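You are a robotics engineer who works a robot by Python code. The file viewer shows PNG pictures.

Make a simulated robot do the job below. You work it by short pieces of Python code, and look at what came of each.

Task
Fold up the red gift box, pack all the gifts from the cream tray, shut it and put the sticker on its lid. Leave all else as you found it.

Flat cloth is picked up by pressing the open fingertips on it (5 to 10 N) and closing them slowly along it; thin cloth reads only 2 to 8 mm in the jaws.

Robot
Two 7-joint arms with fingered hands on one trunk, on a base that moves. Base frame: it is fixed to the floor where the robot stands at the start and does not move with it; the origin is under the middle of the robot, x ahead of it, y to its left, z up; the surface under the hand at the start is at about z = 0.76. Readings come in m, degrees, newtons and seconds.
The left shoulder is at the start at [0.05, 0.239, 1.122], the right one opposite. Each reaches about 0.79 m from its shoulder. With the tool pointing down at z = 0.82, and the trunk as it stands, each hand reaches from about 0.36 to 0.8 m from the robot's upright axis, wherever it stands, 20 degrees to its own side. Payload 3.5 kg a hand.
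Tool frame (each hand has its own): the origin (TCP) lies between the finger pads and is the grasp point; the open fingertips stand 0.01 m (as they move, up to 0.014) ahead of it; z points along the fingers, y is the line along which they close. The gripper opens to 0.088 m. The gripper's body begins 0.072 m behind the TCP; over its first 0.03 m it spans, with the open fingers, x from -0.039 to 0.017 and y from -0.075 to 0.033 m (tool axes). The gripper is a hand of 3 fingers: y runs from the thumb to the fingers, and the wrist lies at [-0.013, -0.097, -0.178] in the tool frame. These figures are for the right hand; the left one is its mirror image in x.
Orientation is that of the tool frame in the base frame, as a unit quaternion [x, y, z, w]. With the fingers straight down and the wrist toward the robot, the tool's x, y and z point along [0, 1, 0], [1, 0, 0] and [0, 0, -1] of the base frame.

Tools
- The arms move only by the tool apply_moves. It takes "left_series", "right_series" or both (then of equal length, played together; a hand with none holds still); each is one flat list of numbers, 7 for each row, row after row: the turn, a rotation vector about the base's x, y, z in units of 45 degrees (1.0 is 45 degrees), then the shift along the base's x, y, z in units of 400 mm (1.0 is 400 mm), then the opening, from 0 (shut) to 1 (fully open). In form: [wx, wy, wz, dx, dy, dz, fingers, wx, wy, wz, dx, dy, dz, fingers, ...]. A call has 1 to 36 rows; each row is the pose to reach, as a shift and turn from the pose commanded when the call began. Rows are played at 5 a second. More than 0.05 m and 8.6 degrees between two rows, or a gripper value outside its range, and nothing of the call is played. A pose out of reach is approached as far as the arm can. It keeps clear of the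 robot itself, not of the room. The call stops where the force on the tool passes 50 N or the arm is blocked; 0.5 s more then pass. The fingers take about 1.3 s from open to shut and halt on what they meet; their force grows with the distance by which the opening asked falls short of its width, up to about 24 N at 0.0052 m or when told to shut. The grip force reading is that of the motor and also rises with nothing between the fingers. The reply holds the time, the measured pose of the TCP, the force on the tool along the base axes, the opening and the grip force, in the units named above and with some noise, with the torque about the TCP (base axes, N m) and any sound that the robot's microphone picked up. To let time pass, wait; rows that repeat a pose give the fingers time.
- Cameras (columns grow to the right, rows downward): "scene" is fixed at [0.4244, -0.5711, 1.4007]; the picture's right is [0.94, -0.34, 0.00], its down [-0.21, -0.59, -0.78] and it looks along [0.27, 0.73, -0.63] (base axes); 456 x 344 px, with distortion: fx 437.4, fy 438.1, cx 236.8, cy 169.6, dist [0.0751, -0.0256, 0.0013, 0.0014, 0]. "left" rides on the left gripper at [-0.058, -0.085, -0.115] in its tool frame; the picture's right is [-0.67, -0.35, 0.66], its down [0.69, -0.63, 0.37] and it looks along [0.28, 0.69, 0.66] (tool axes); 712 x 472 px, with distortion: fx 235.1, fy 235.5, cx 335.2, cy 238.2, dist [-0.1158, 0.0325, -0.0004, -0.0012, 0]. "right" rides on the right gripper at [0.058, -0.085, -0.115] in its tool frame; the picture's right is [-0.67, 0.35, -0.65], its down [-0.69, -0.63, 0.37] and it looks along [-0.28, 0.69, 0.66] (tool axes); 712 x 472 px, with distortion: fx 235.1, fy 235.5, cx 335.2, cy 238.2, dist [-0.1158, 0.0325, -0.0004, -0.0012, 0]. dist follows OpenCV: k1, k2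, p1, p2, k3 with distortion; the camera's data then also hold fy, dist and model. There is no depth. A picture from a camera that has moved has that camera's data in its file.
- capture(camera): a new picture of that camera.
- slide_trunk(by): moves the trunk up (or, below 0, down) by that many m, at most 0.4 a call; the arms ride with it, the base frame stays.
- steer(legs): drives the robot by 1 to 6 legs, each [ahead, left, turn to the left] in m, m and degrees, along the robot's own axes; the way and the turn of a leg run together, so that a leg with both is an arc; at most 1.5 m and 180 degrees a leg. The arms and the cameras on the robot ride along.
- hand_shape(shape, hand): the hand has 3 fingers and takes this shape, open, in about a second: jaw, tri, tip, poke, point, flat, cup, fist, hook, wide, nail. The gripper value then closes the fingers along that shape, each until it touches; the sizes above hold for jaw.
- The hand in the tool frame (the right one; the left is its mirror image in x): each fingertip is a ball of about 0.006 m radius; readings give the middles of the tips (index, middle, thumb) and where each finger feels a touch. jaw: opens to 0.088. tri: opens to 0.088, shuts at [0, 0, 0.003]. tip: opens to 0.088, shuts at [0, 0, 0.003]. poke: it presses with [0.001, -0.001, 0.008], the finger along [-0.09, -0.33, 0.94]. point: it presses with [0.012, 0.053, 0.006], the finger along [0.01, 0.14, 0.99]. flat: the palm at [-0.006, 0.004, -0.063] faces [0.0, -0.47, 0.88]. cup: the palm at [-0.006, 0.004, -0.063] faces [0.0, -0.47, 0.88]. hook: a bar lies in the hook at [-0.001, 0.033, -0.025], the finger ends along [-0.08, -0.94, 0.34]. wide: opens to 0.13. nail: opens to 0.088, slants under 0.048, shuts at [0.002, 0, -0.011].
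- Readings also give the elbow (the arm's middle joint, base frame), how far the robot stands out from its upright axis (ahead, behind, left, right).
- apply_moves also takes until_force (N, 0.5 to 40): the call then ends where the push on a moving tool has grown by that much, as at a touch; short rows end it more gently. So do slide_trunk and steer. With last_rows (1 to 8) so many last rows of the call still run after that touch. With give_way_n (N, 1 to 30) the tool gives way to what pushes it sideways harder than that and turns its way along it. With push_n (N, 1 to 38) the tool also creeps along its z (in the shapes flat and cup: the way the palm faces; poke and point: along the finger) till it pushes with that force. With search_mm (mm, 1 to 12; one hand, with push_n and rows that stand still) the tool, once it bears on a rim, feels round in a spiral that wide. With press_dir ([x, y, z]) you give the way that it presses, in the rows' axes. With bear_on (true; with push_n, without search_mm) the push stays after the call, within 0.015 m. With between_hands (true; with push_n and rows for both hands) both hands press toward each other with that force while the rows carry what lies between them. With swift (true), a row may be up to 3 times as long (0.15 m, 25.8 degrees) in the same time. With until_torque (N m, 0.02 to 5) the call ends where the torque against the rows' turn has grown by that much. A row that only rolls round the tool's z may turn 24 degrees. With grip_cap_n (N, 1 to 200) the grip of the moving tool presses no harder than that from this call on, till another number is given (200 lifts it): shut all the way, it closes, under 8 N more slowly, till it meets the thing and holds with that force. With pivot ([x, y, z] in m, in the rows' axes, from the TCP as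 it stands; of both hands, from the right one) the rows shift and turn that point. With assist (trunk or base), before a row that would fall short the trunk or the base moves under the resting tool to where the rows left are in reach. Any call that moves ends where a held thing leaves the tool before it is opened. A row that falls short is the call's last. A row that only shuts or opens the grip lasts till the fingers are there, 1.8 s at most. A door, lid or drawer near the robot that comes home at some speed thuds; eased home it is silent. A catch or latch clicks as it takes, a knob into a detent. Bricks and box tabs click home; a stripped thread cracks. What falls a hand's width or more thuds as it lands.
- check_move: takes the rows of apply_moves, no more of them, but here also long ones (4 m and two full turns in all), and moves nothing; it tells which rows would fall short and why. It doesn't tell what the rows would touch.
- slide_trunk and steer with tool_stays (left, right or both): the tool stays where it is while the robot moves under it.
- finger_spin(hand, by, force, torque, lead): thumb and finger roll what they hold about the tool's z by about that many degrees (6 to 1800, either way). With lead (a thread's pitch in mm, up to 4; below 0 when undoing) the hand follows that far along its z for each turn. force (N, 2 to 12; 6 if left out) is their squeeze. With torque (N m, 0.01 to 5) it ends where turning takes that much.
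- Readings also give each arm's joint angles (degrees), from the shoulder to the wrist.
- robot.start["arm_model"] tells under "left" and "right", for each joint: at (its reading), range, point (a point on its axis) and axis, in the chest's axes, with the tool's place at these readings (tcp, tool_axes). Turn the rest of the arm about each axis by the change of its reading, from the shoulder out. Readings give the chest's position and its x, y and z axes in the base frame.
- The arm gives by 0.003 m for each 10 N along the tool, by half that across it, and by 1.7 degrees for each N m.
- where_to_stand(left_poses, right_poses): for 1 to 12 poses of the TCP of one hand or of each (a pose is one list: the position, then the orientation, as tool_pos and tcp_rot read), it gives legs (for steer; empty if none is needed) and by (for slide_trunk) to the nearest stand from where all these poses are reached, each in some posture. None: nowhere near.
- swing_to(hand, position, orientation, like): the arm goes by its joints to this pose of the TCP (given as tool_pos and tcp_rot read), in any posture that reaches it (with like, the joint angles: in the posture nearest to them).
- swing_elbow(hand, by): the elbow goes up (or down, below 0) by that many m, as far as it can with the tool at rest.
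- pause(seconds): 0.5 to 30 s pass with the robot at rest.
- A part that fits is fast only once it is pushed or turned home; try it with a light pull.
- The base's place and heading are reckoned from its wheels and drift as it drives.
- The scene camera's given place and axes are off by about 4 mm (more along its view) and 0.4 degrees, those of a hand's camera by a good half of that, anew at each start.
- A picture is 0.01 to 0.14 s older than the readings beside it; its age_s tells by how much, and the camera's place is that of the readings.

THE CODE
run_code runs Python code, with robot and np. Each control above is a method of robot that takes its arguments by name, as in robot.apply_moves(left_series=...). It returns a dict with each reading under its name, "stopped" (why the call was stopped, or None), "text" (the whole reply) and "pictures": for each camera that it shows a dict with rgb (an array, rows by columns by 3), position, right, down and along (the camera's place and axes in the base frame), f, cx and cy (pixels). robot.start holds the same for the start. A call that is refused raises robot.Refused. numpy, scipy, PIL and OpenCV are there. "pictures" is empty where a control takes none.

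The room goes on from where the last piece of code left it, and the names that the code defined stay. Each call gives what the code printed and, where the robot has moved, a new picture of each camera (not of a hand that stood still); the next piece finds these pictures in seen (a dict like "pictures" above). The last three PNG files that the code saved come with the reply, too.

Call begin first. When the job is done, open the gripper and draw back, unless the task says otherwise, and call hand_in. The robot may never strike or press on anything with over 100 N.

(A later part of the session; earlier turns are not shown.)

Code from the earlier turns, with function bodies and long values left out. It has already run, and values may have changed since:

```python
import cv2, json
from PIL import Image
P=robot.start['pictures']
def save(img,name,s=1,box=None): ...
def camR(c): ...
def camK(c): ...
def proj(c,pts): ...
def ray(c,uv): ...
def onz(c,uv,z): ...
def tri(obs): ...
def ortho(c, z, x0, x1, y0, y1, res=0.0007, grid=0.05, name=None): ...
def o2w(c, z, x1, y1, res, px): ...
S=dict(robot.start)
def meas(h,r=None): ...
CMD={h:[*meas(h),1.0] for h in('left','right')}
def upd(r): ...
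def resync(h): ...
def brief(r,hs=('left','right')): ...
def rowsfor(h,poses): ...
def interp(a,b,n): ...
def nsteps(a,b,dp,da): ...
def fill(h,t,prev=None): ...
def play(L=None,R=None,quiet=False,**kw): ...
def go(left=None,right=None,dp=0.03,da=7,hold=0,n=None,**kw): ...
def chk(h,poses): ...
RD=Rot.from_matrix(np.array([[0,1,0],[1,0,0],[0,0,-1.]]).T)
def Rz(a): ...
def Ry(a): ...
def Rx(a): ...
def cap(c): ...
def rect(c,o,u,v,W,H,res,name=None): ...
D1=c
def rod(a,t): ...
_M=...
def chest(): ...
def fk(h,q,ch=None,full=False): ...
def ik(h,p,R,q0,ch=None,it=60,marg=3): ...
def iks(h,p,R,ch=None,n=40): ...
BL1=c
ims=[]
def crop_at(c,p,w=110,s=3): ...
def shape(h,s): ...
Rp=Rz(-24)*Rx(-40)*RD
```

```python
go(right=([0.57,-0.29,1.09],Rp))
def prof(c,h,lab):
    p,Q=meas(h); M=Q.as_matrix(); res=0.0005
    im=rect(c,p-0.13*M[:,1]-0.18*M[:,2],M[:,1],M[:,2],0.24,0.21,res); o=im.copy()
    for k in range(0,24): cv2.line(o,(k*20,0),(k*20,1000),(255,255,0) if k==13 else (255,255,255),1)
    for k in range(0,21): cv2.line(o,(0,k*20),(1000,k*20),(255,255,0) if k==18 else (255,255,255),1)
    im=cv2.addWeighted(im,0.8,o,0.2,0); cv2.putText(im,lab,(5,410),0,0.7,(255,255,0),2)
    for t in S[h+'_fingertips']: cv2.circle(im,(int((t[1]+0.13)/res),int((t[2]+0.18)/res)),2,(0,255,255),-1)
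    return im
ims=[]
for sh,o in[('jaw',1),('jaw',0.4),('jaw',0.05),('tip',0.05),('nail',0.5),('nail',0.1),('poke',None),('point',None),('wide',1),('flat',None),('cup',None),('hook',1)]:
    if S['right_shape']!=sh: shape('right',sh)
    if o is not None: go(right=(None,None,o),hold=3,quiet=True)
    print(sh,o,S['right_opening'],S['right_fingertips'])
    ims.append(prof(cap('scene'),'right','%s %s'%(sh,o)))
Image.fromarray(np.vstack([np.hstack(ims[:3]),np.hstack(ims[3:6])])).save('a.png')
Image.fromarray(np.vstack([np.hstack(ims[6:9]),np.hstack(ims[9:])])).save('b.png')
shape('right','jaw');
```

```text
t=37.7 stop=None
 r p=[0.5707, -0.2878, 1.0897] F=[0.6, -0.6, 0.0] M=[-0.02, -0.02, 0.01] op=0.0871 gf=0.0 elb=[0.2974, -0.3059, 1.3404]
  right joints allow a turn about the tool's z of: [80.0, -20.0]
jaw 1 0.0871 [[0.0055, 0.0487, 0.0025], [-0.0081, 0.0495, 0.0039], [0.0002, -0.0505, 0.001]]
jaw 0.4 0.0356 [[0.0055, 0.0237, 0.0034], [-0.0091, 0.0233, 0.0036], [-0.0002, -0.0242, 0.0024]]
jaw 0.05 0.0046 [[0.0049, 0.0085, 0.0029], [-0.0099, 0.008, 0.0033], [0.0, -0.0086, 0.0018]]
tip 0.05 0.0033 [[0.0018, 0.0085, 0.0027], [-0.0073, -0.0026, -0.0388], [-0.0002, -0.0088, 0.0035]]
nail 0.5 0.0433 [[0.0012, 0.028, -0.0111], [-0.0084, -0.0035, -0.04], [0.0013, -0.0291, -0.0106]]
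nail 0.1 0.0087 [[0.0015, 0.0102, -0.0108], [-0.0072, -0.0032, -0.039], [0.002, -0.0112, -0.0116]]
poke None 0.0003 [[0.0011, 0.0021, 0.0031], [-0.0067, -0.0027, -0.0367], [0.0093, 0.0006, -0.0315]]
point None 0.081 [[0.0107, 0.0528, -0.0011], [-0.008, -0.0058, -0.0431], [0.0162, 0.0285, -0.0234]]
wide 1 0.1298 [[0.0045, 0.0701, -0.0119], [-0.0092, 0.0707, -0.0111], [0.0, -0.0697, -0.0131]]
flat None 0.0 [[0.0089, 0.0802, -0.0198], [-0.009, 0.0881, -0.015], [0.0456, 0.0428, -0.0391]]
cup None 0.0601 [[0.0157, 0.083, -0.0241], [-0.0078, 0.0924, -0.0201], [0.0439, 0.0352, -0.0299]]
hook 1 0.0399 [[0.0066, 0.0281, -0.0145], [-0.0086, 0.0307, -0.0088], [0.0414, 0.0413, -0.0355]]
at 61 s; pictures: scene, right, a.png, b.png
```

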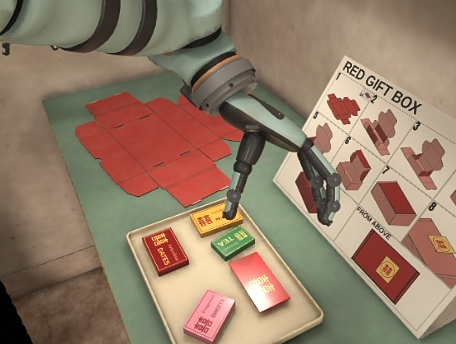

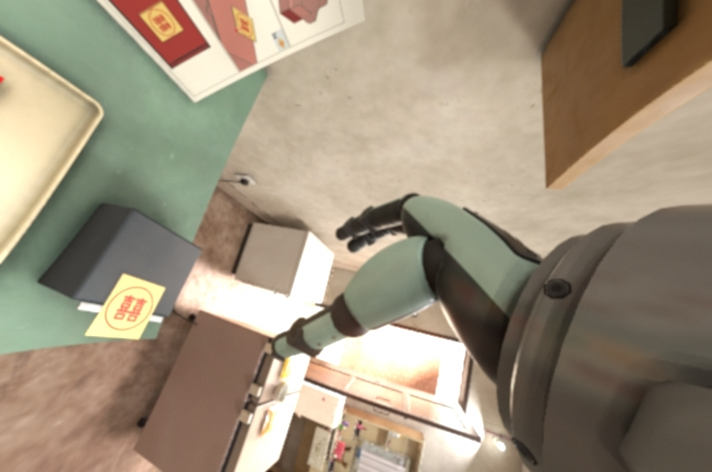

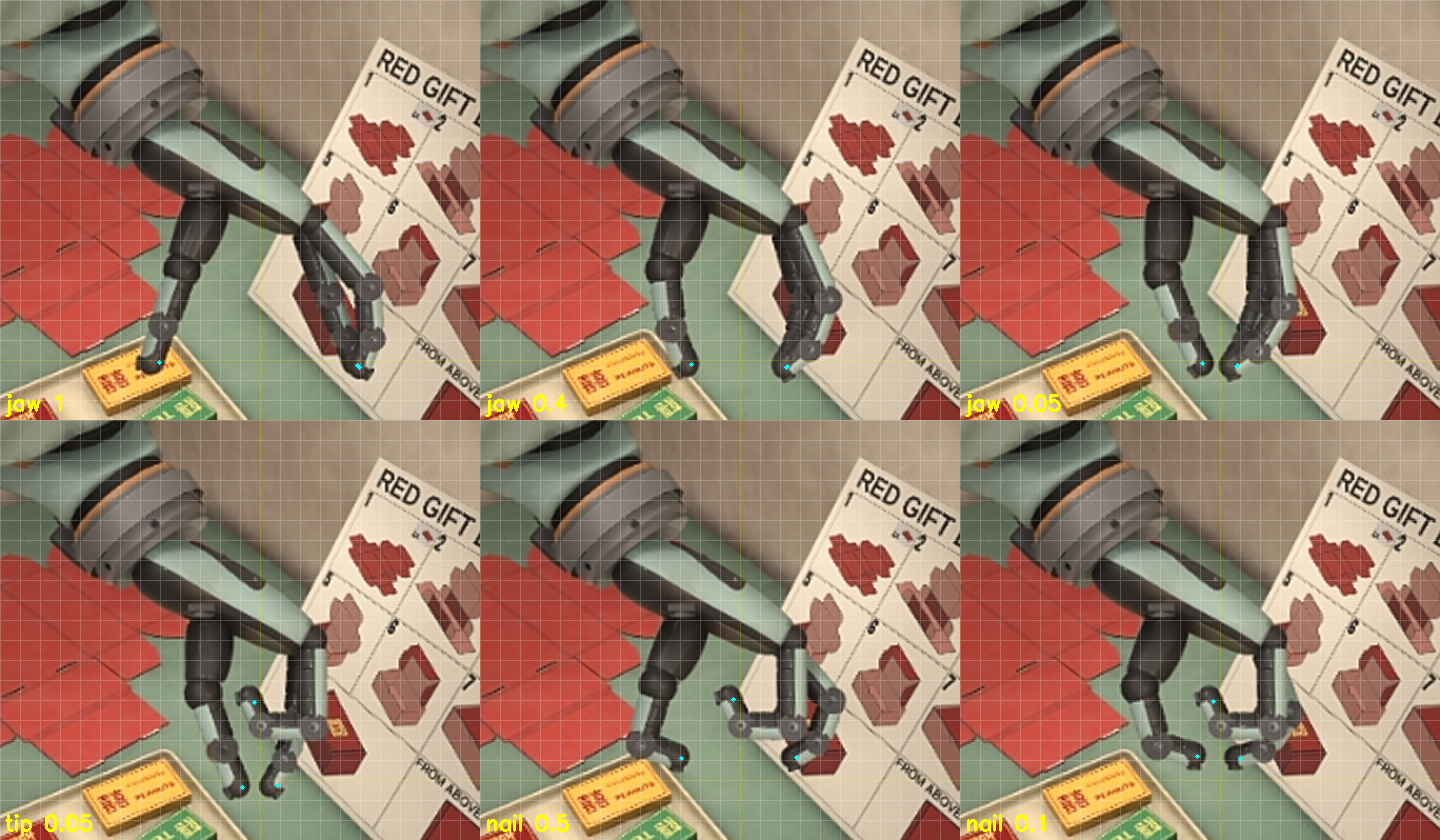

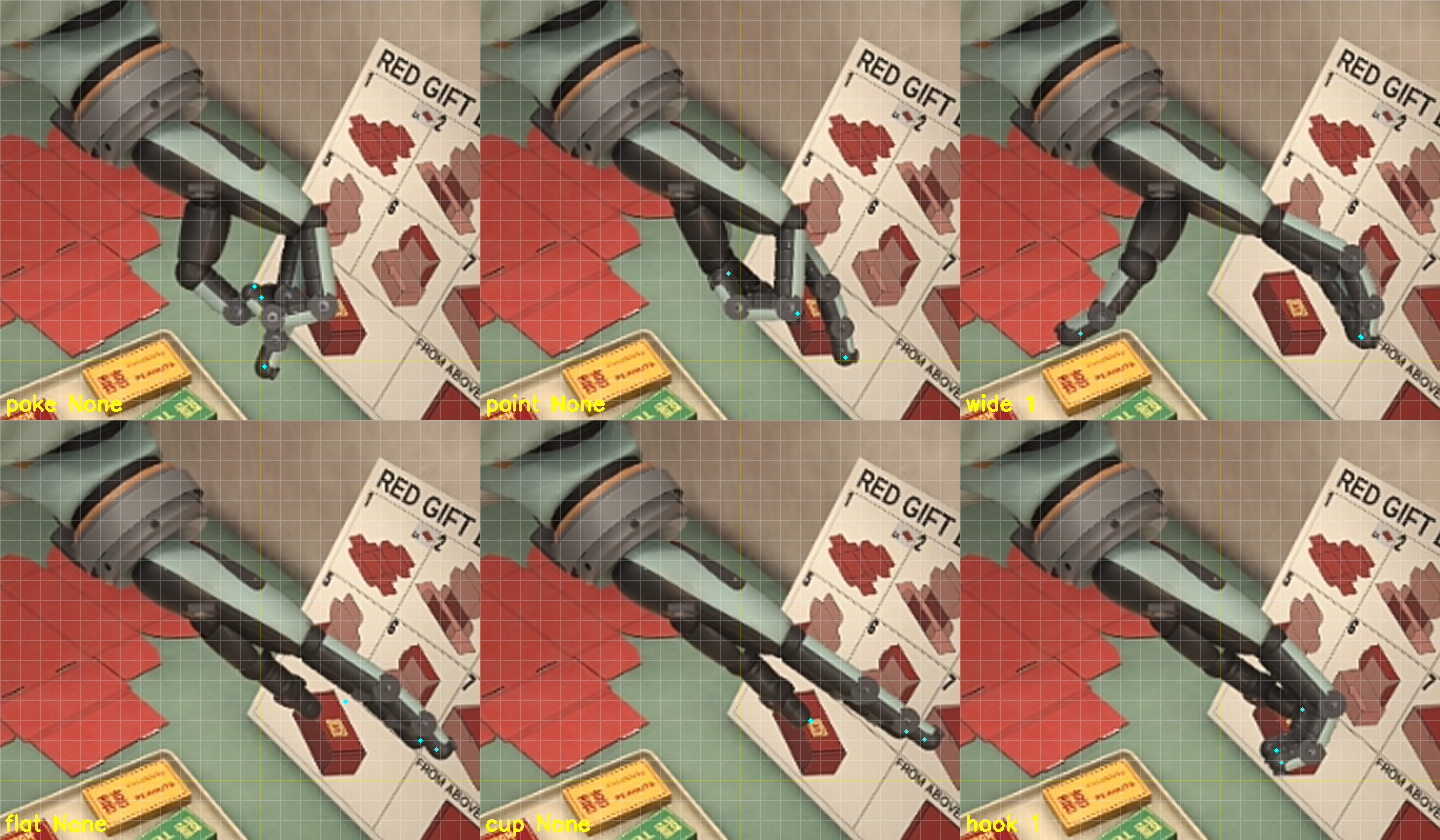

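```python
go(right=([0.45,-0.2,1.02],RD))
def chest_at(x,y,hd,dz=0):
    t,Rm=np.array([0.0218,0.0013,1.1211+dz]),Ry(9.95).as_matrix()
    Z=Rz(hd).as_matrix(); return Z@t+[x,y,0],Z@Rm
def wallgap(p): return (0.635+0.132*p[0]-p[1])*0.991
ch=chest_at(0.042,0.137,12)
for h,p in(('right',[0.51,0.26,0.80]),('left',[0.50,0.45,0.80])):
  for pit in(-45,-20,0,25):
    s='%s pit %d: '%(h,pit)
    for yaw in([-30,0,18,45,75,108,135] if h=='right' else [-100,-72,-40,-10,18,45,70]):
        so=iks(h,p,Rz(yaw)*Ry(pit)*RD,ch,16)
        so=[x for x in so if x[2][3][2]>0.88]
        def best(sg):
            z=[x for x in so if np.sign(x[1][5])==sg]
            return '%2d(%.2f)'%(z[0][0],wallgap(z[0][2][3]) if h=='left' else z[0][2][3][2]) if z else '--------'
        s+=' y%d %s/%s'%(yaw,best(-1),best(1))
    print(s)
```

```text
t=63.4 stop=None
 r p=[0.4499, -0.1996, 1.0208] F=[0.5, 0.1, -0.5] M=[-0.04, -0.01, 0.0] op=0.0865 gf=0.1 elb=[0.2227, -0.4504, 1.2926]
  right joints allow a turn about the tool's z of: [310.0, -40.0]
right pit -45:  y-30  3(1.08)/-------- y0 29(0.90)/33(0.89) y18  3(1.02)/ 4(1.12) y45 35(0.94)/-------- y75 11(0.93)/42(1.04) y108  4(1.10)/60(1.00) y135 --------/--------
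right pit -20:  y-30 --------/ 5(1.18) y0  6(1.05)/-------- y18 --------/-------- y45 33(0.92)/ 3(1.20) y75 42(0.89)/ 3(1.05) y108 46(0.92)/51(1.07) y135 23(0.93)/48(1.03)
right pit 0:  y-30 10(0.88)/24(1.18) y0 29(1.03)/17(1.16) y18 42(0.93)/ 8(1.24) y45 40(1.09)/ 4(1.06) y75 32(1.16)/ 8(0.95) y108 31(0.90)/52(1.00) y135 31(0.94)/49(1.05)
right pit 25:  y-30 20(1.09)/42(1.12) y0 45(1.02)/10(1.03) y18 44(1.01)/32(1.09) y45 24(1.19)/21(1.12) y75 45(1.03)/-------- y108 45(1.11)/37(1.11) y135 43(1.04)/37(1.15)
left pit -45:  y-100 --------/-------- y-72 12(0.04)/60(0.04) y-40  7(0.05)/-------- y-10 32(-0.01)/-------- y18 28(0.07)/27(0.05) y45 24(0.10)/11(0.17) y70 --------/--------
left pit -20:  y-100 16(0.12)/52(0.08) y-72 41(0.09)/65(0.05) y-40 41(-0.01)/41(-0.01) y-10 --------/-------- y18 23(0.03)/-------- y45 26(0.08)/-------- y70  4(0.12)/13(0.22)
left pit 0:  y-100 16(0.06)/62(0.07) y-72 43(0.13)/21(0.07) y-40 43(0.10)/21(0.02) y-10 33(0.02)/14(0.01) y18 31(0.08)/-------- y45 20(0.09)/ 7(0.10) y70  3(0.11)/ 9(0.11)
left pit 25:  y-100 --------/37(0.07) y-72 49(0.10)/14(0.13) y-40 53(0.07)/12(0.08) y-10 50(0.05)/ 4(0.42) y18 48(0.05)/17(0.05) y45 44(0.08)/11(0.06) y70 26(0.06)/21(0.06)
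at 63 s; pictures: scene, right
```

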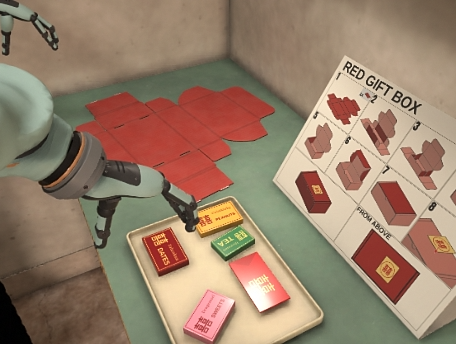

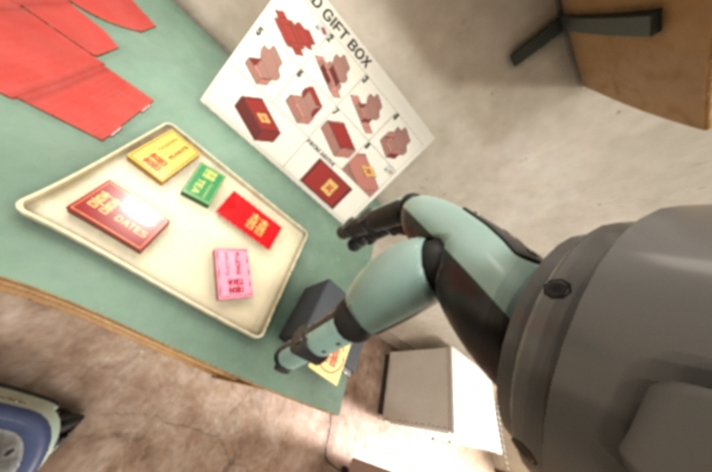

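```python
go(left=([0.42,0.38,0.99],None))
go(left=([0.50,0.20,0.99],Rz(-15)*RD))
print(S['left_joint angles'],S['stands out'],wallgap(S['left_elbow']))
```

```text
t=64.9 stop=None
 l p=[0.4174, 0.378, 0.9898] F=[0.3, -1.1, -0.1] M=[-0.01, -0.02, -0.03] op=0.0877 gf=0.0 elb=[0.0707, 0.5352, 1.1757]
  left joints allow a turn about the tool's z of: [70.0, -90.0]
t=67.5 stop=None
 l p=[0.4961, 0.1986, 0.9889] F=[0.4, -0.2, 1.1] M=[0.03, 0.01, 0.04] op=0.0877 gf=0.1 elb=[0.2214, 0.4208, 1.2927]
  left joints allow a turn about the tool's z of: [70.0, -30.0]
[-40.9, 142.6, 50.1, 116.9, 91.7, -42.1, 72.4] [0.563, 0.23, 0.498, 0.527] 0.24123397680000006
at 68 s; pictures: scene, left
```

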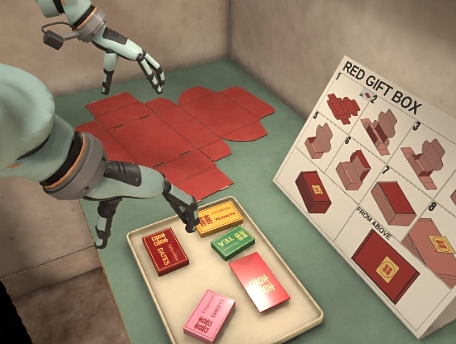

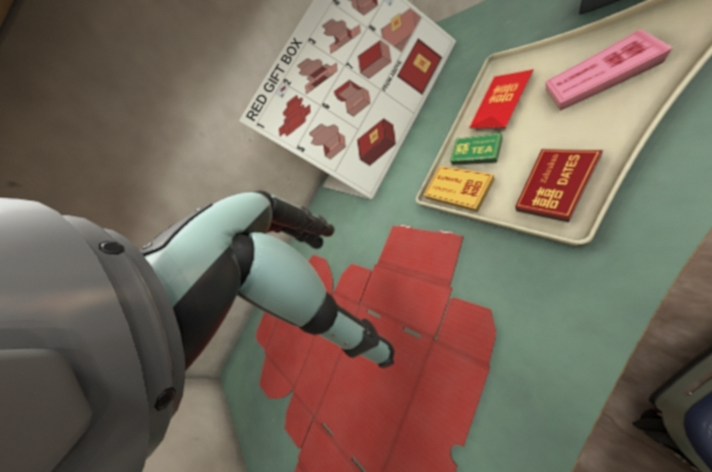

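```python
for h in('left','right'):
    print(h,S[h+'_joint angles'])
    so=iks(h,CMD[h][0],CMD[h][1],n=120)
    last=[]
    for m_,q,pts in so:
        if any(np.abs(q-l).max()<20 for l in last): continue
        last.append(q); print(round(m_),q.round(),pts[3].round(2))
for h in ('left','right'):
    m=_M[h]; print([round(np.degrees(np.arccos(m['ax'][i]@m['ax'][i+1]))) for i in range(6)], (np.array(m['R']).T@m['ax'][6]).round(2))
```

```text
left [-40.9, 142.6, 50.1, 116.9, 91.7, -42.1, 72.4]
22 [  49.   40.   -8.  122.   98. -138.   81.] [0.28 0.39 0.96]
21 [  53.   56.  -20.  123.   95. -116.   79.] [0.27 0.44 1.02]
20 [ 127.   80. -118.  124. -122.   51. -128.] [0.25 0.45 1.28]
20 [ 92.  82. -75. 124.  89. -71.  77.] [0.25 0.48 1.19]
20 [112.  82. -99. 124.  87. -60.  78.] [0.25 0.46 1.24]
19 [  72.   76.  -50.  124. -138.   86. -153.] [0.26 0.48 1.14]
18 [ 136.   77. -129.  124.   83.  -44.   79.] [0.24 0.43 1.3 ]
10 [ 48.  30.  -2. 122. 154. 152. 137.] [0.29 0.35 0.93]
9 [ 142.   73. -138.  123. -119.   38. -118.] [0.24 0.42 1.32]
5 [-43. 142.  52. 116.  93. -42.  71.] [0.22 0.42 1.29]
4 [  48.   26.    1.  122.  104. -160.   87.] [0.29 0.33 0.93]
3 [146. -20. 144. 123. -42. -79. -70.] [0.26 0.01 1.26]
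3 [ -63.  138.   76.  115. -119.   56. -138.] [0.23 0.45 1.24]
3 [146. -20. 144. 123.  93.  79.  65.] [0.26 0.01 1.26]
3 [ -39.  144.   47.  116. -107.   39. -129.] [0.22 0.41 1.3 ]
right [134.0, 82.4, -115.0, 135.4, -128.5, 71.1, -113.9]
12 [-51. 135.  73. 127.  95. -73. 100.] [ 0.21 -0.45  1.27]
11 [ -46.  136.   67.  127. -123.   70. -119.] [ 0.21 -0.45  1.28]
10 [  57.   53.  -17.  134.  117. -151.  123.] [ 0.29 -0.43  1.03]
10 [  62.   64.  -27.  134.  108. -131.  115.] [ 0.28 -0.46  1.07]
9 [ 152.   75. -137.  135. -124.   57. -104.] [ 0.22 -0.42  1.34]
9 [  75.   75.  -44.  135. -149.  110. -142.] [ 0.26 -0.48  1.14]
9 [  76.   76.  -46.  135.  102. -109.  109.] [ 0.26 -0.48  1.15]
9 [  93.   82.  -67.  135. -139.   95. -130.] [ 0.25 -0.48  1.2 ]
8 [ 123.   84. -102.  136.   92.  -77.  106.] [ 0.23 -0.46  1.27]
8 [105.  84. -81. 136.  95. -87. 106.] [ 0.24 -0.48  1.23]
8 [ 153.   74. -139.  135.   86.  -56.  106.] [ 0.22 -0.42  1.34]
6 [-30. 141.  49. 128.  96. -59.  99.] [ 0.2  -0.43  1.31]
3 [ -24.  144.   42.  128. -113.   54. -110.] [ 0.19 -0.41  1.33]
[90, 90, 90, 90, 60, 60] [ 0.  -0.6 -0.8]
[90, 90, 90, 90, 60, 60] [0.  0.6 0.8]
at 68 s; pictures: none, as the robot has not moved
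```

```python
def simswing(h,q1):
    q0=np.array(S[h+'_joint angles'])
    for s in np.linspace(0,1,9):
        p,RR,pts,_=fk(h,q0+s*(np.array(q1)-q0),full=True); print(round(s,2),p.round(2),'elb',pts[3].round(2),'wr',pts[6].round(2))
simswing('left',[112,82,-99,124,87,-60,78])
simswing('right',[105,84,-81,136,95,-87,106])
```

```text
0.0 [0.5  0.2  0.99] elb [0.22 0.42 1.29] wr [0.44 0.23 1.13]
0.12 [0.51 0.29 1.04] elb [0.17 0.45 1.31] wr [0.43 0.3  1.16]
0.25 [0.5  0.36 1.06] elb [0.13 0.47 1.3 ] wr [0.42 0.36 1.18]
0.38 [0.49 0.39 1.06] elb [0.1  0.5  1.27] wr [0.4  0.39 1.17]
0.5 [0.49 0.39 1.04] elb [0.11 0.52 1.23] wr [0.41 0.4  1.15]
0.62 [0.5  0.35 1.01] elb [0.13 0.52 1.2 ] wr [0.42 0.38 1.13]
0.75 [0.51 0.29 1.  ] elb [0.17 0.52 1.19] wr [0.44 0.33 1.12]
0.88 [0.51 0.23 0.99] elb [0.22 0.49 1.2 ] wr [0.44 0.28 1.12]
1.0 [0.5  0.2  0.99] elb [0.25 0.46 1.24] wr [0.44 0.23 1.12]
0.0 [ 0.45 -0.2   1.02] elb [ 0.23 -0.46  1.29] wr [ 0.39 -0.21  1.16]
0.12 [ 0.4  -0.12  1.03] elb [ 0.23 -0.46  1.28] wr [ 0.37 -0.19  1.15]
0.25 [ 0.39 -0.05  1.08] elb [ 0.23 -0.46  1.28] wr [ 0.36 -0.17  1.16]
0.38 [ 0.41 -0.02  1.14] elb [ 0.24 -0.46  1.27] wr [ 0.36 -0.16  1.17]
0.5 [ 0.46 -0.04  1.17] elb [ 0.24 -0.46  1.26] wr [ 0.38 -0.16  1.19]
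0.62 [ 0.51 -0.08  1.16] elb [ 0.24 -0.47  1.25] wr [ 0.39 -0.17  1.19]
0.75 [ 0.52 -0.13  1.12] elb [ 0.24 -0.47  1.24] wr [ 0.4  -0.18  1.18]
0.88 [ 0.5  -0.17  1.06] elb [ 0.24 -0.47  1.24] wr [ 0.4  -0.2   1.17]
1.0 [ 0.45 -0.2   1.02] elb [ 0.24 -0.48  1.23] wr [ 0.39 -0.21  1.15]
at 68 s; pictures: none, as the robot has not moved
```

```python
def swing(h,p,R,like=None):
    a=dict(hand=h,position=[float(x) for x in p],orientation=[float(x) for x in R.as_quat()])
    if like is not None: a['like']=[float(x) for x in like]
    r=robot.swing_to(**a); upd(r); CMD[h][0]=np.array(p,float); CMD[h][1]=R
    if np.linalg.norm(meas(h)[0]-p)>0.008: resync(h); print('swing off')
    brief(r,[h]); print(S[h+'_joint angles']); return r
swing('left',CMD['left'][0],CMD['left'][1],[112,82,-99,124,87,-60,78])
swing('right',CMD['right'][0],CMD['right'][1],[105,84,-81,136,95,-87,106])
go(left=([0.56,0.10,0.99],Rz(-20)*RD),right=([0.52,-0.24,1.0],Rz(10)*RD))
print(S['left_joint angles'],S['right_joint angles'],S['stands out'])
```

```text
t=71.5 stop=None
 l p=[0.5007, 0.2002, 0.9893] F=[0.6, -0.4, -0.4] M=[0.01, 0.0, 0.0] op=0.0877 gf=0.1 elb=[0.2483, 0.4685, 1.2356]
[110.2, 82.6, -95.9, 124.6, 87.7, -61.9, 77.6]
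t=76.0 stop=None
 r p=[0.4497, -0.1998, 1.0206] F=[-0.9, 0.1, 0.1] M=[0.0, 0.03, -0.04] op=0.0865 gf=0.1 elb=[0.2368, -0.4753, 1.2278]
[101.9, 84.2, -78.5, 135.8, 94.8, -87.7, 106.0]
t=77.3 stop=None
 l p=[0.5583, 0.0993, 0.989] F=[-0.3, 0.0, -0.1] M=[0.05, 0.0, -0.03] op=0.0877 gf=0.0 elb=[0.3242, 0.3875, 1.2317]
 r p=[0.52, -0.2404, 1.0004] F=[0.4, 0.0, 0.7] M=[0.0, 0.02, 0.07] op=0.0865 gf=0.1 elb=[0.2333, -0.4864, 1.2061]
  left joints allow a turn about the tool's z of: [110.0, -110.0] | right joints allow a turn about the tool's z of: [110.0, -100.0]
[108.7, 60.4, -93.0, 106.4, 89.1, -61.7, 76.3] [92.4, 84.9, -76.2, 119.8, 91.0, -69.8, 73.8] [0.625, 0.23, 0.457, 0.558]
at 77 s; pictures: scene, right, left
```

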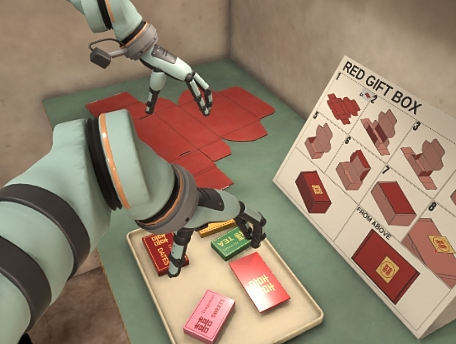

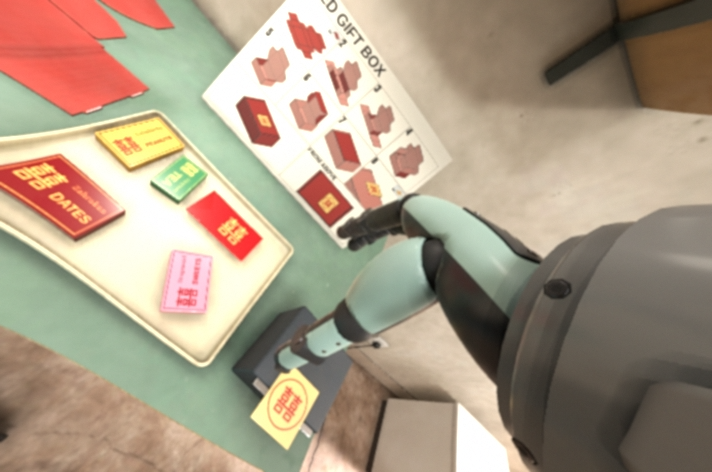

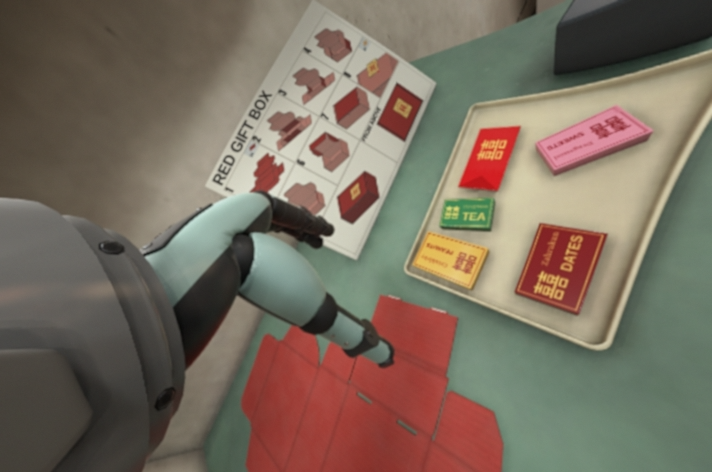

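```python
def steer(legs,**kw):
    r=robot.steer(legs=legs,**kw); upd(r); resync('left'); resync('right'); brief(r); print(S['robot x, y, heading'],'gap',wallgap(S['left_elbow'])); return r
steer([[0.03,0.035,0],[0,0,33]])
```

```text
t=79.9 stop=None
 l p=[0.4463, 0.4223, 0.9895] F=[0.4, -0.6, 0.8] M=[-0.02, 0.02, 0.03] op=0.0877 gf=0.0 elb=[0.0935, 0.5365, 1.2303]
 r p=[0.5968, 0.1135, 0.9989] F=[-0.1, 0.0, 1.1] M=[0.02, -0.02, 0.0] op=0.0865 gf=0.0 elb=[0.4906, -0.2473, 1.2058]
[0.031, 0.0354, 32.9] gap 0.109844422
at 80 s; pictures: scene, right, left
```

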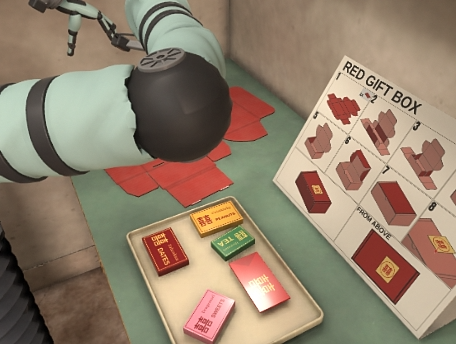

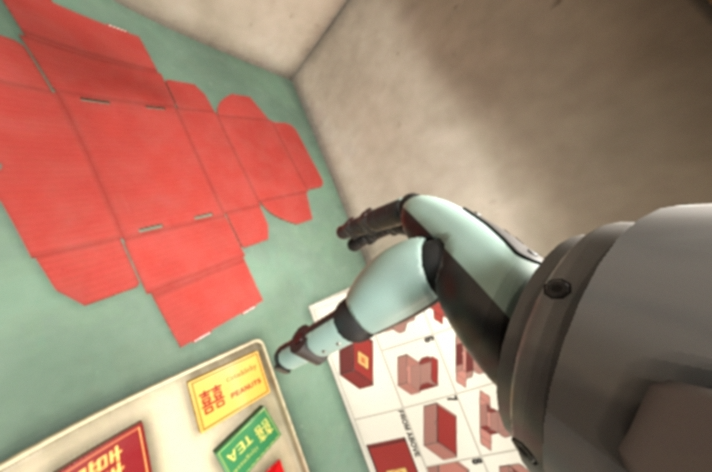

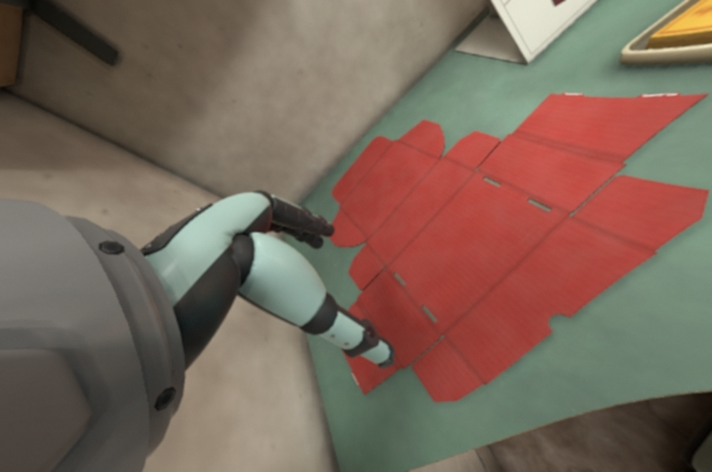

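```python
BOX=dict(o=np.array([0.531,0.357,0.767]),yaw=18.0)
def bw(u,v=None,w=0):
    p=np.array(u,float) if v is None else np.array([u,v,w],float)
    return BOX['o']+Rz(BOX['yaw']).apply(p)
def wb(p): return Rz(-BOX['yaw']).apply(np.array(p,float)-BOX['o'])
def BR(yaw=0,pit=0,roll=0): return Rz(BOX['yaw']+yaw)*Ry(pit)*Rx(roll)*RD
def bortho(c,w=0,u0=-0.16,u1=0.36,v0=-0.28,v1=0.28,res=0.0004,grid=0.02,name=None):
    us=np.arange(u1,u0,-res); vs=np.arange(v1,v0,-res); U,V=np.meshgrid(us,vs,indexing='ij')
    pts=bw(np.stack([U,V,np.full_like(U,w)],-1).reshape(-1,3)).reshape(U.shape+(3,))
    uv=proj(c,pts).astype(np.float32)
    im=cv2.remap(np.ascontiguousarray(c['rgb']),uv[...,0],uv[...,1],cv2.INTER_CUBIC)
    if grid:
        for x in np.arange(np.ceil(u0/grid)*grid,u1,grid):
            r=int(round((u1-x)/res)); cv2.putText(im,'%d'%round(x*1000),(2,r-2),0,0.4,(0,255,255),1)
            for y in np.arange(np.ceil(v0/grid)*grid,v1,grid):
                q=int(round((v1-y)/res)); cv2.circle(im,(q,r),1,(255,255,255),-1)
        for y in np.arange(np.ceil(v0/grid)*grid,v1,grid):
            r=int(round((v1-y)/res)); cv2.putText(im,'%d'%round(y*1000),(r-10,12),0,0.4,(0,255,255),1)
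    if name: Image.fromarray(im).save(name)
    return im
cR=cap('right'); cL=cap('left')
bortho(cR,name='a.png'); bortho(cL,name='b.png');
```

```text
at 80 s; pictures: a.png, b.png
```

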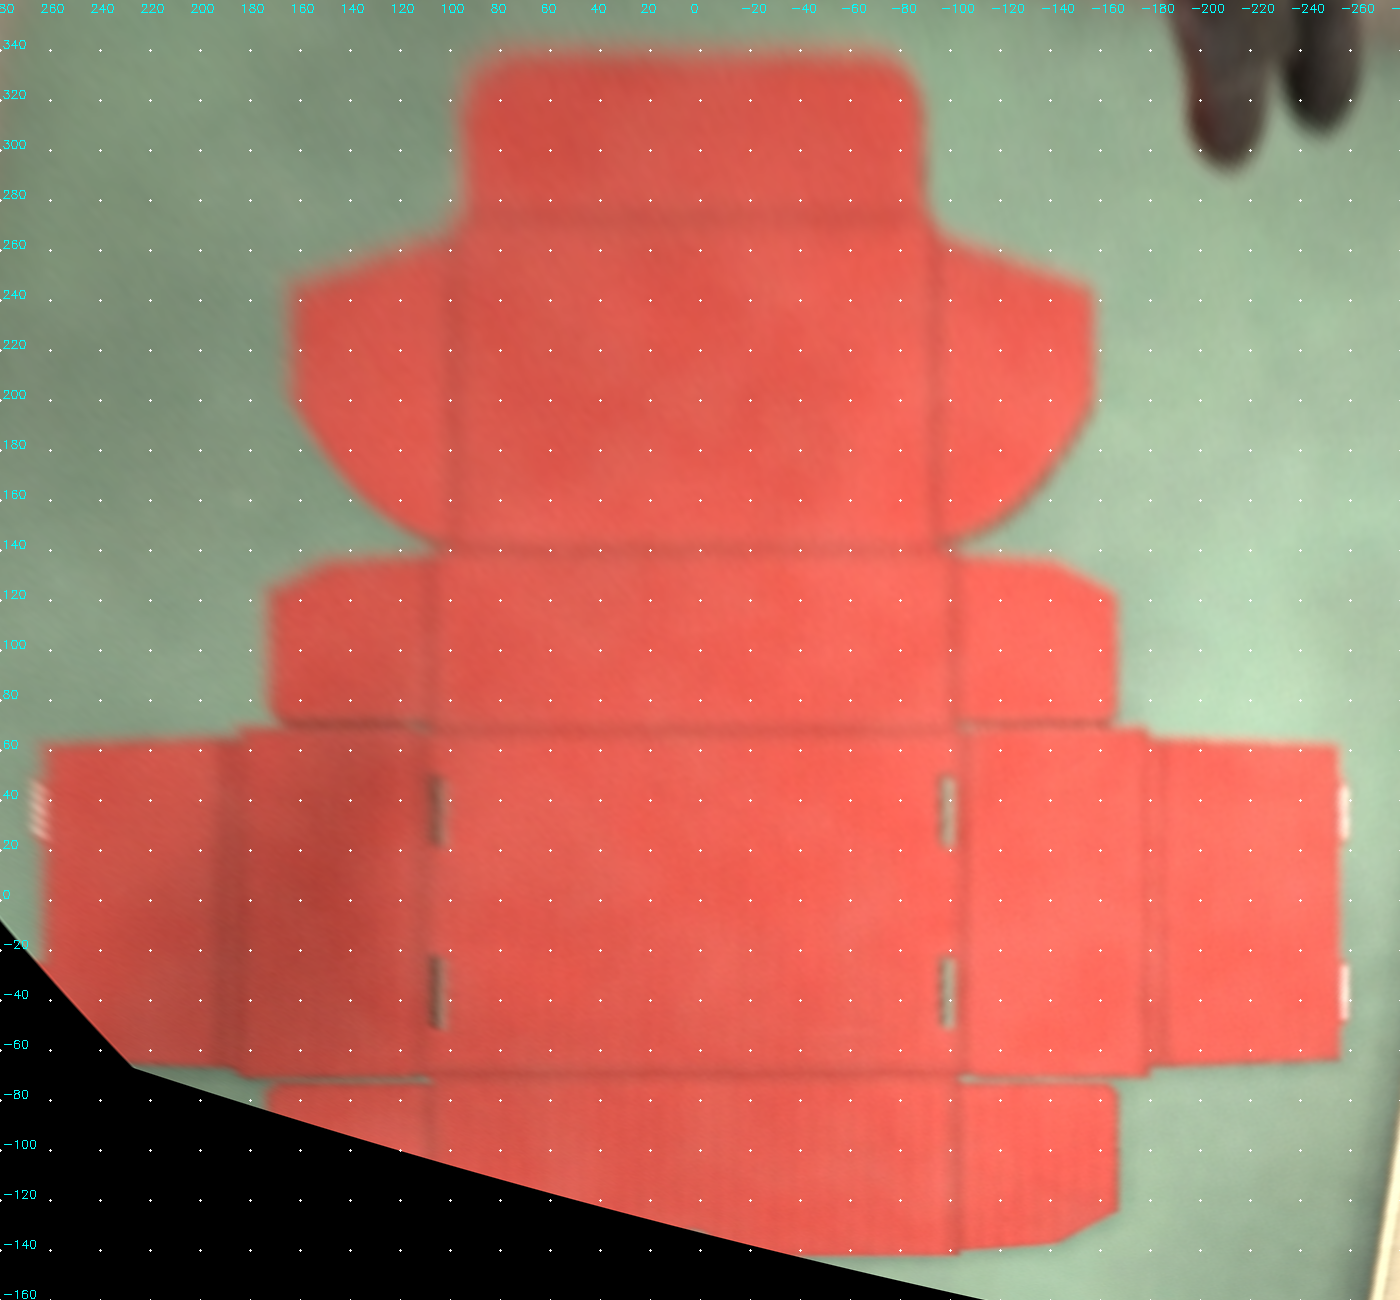

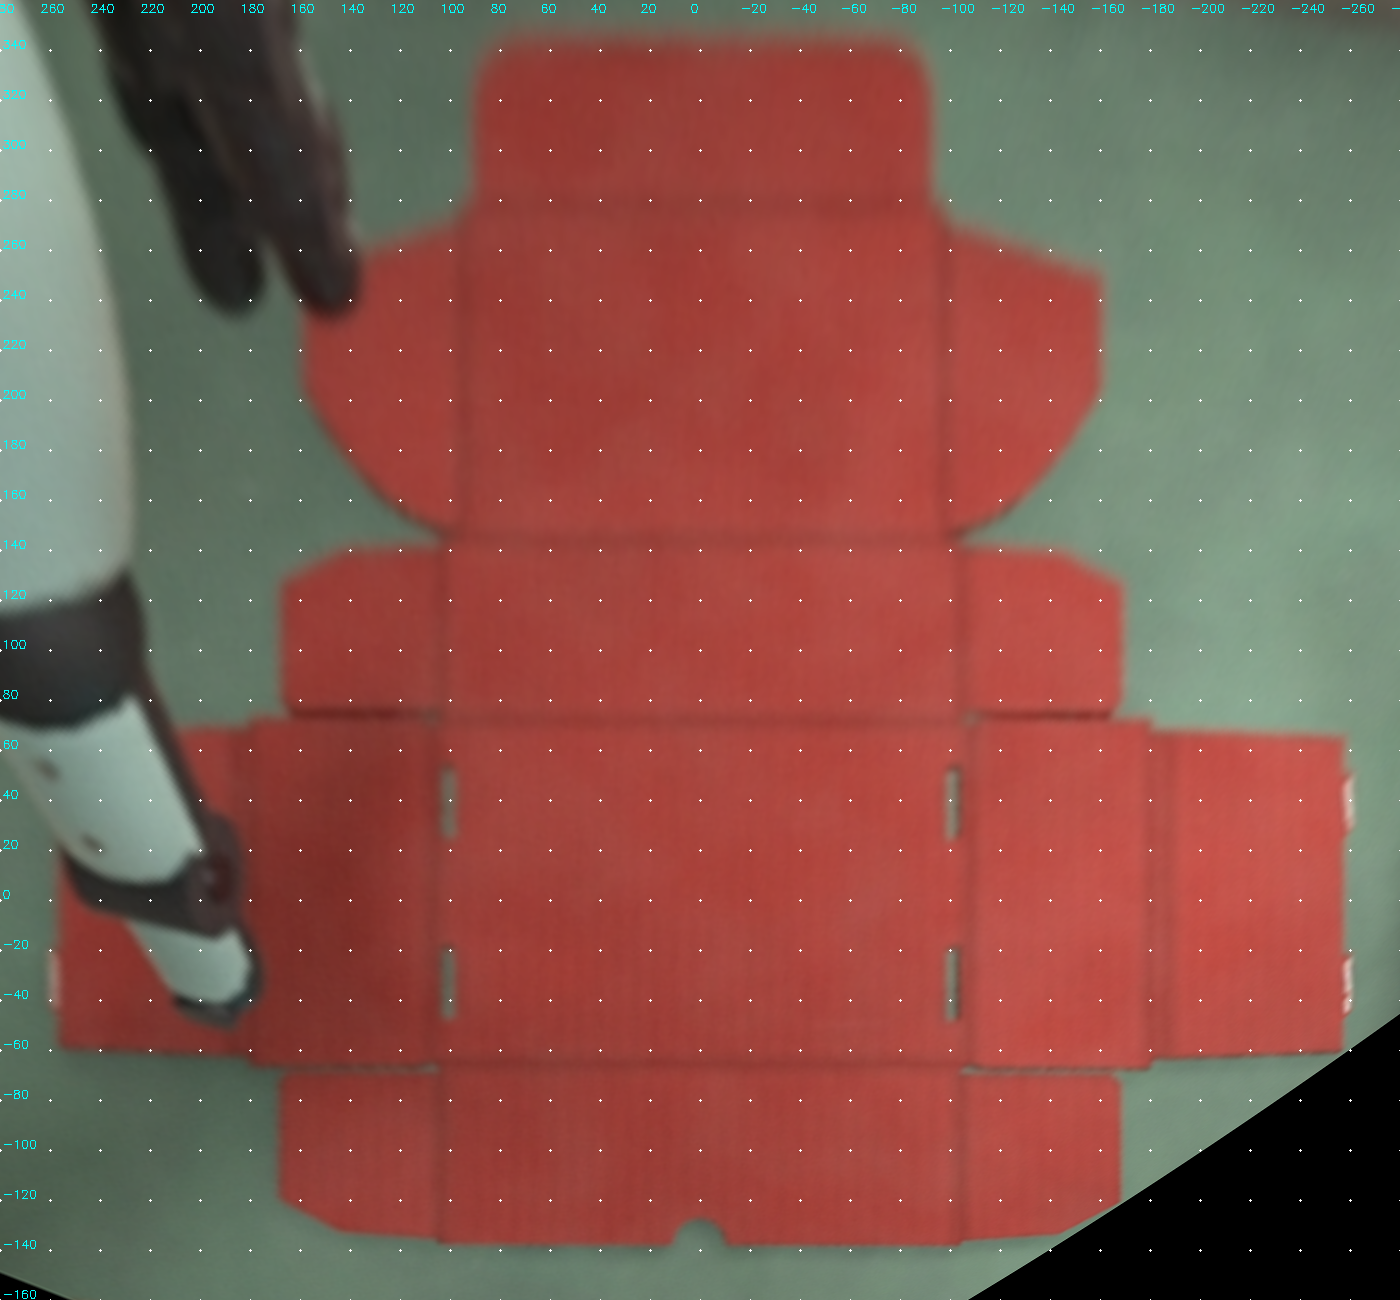

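```python
VIEWS=[('right',cR),('left',cL)]
for h,ps in(('left',[(bw(0.02,0.10,0.12),BR(-30,10)),(bw(-0.02,0.15,0.10),BR(-5,20)),(bw(0.0,0.06,0.10),BR(-60,0)),(bw(-0.10,0.12,0.2),BR(0,0))]),
            ('right',[(bw(0.02,-0.12,0.12),BR(35,10)),(bw(-0.02,-0.16,0.10),BR(10,20)),(bw(0.0,-0.08,0.10),BR(70,0)),(bw(-0.05,-0.2,0.18),BR(20,0))])):
    for p,R in ps:
        go(**{h:(p,R)},quiet=True,hold=2); VIEWS.append((h,cap(h))); print(h,S[h+'_joint angles'],S[h+'_elbow'],round(wallgap(S['left_elbow']),3))
Image.fromarray(np.vstack([np.hstack([cv2.resize(c['rgb'],None,fx=.6,fy=.6) for h,c in VIEWS[i:i+4]]) for i in(2,6)])).save('a.png')
```

```text
left [93.1, 39.7, -84.6, 63.7, 113.4, -60.3, 13.5] [0.1746, 0.4992, 1.1353] 0.157
left [96.6, 45.1, -95.7, 70.1, 112.6, -64.7, 43.6] [0.1563, 0.5167, 1.1543] 0.138
left [82.1, 38.5, -70.3, 64.4, 123.3, -62.5, -25.1] [0.163, 0.5056, 1.0839] 0.15
left [101.8, 68.2, -89.2, 116.6, 82.2, -66.9, 85.7] [0.0548, 0.5529, 1.2125] 0.089
right [88.8, 52.1, -80.4, 91.5, 90.4, -69.4, 63.9] [0.5253, -0.0937, 1.1389] 0.089
right [90.9, 55.1, -86.6, 97.8, 97.2, -80.6, 94.8] [0.5275, -0.1066, 1.1474] 0.089
right [79.6, 50.1, -72.9, 89.2, 96.1, -51.6, 14.3] [0.5235, -0.1008, 1.0896] 0.081
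right [86.4, 73.7, -75.0, 126.4, 79.0, -81.6, 99.4] [0.5151, -0.2011, 1.1676] 0.084
at 97 s; pictures: scene, right, left, a.png
```

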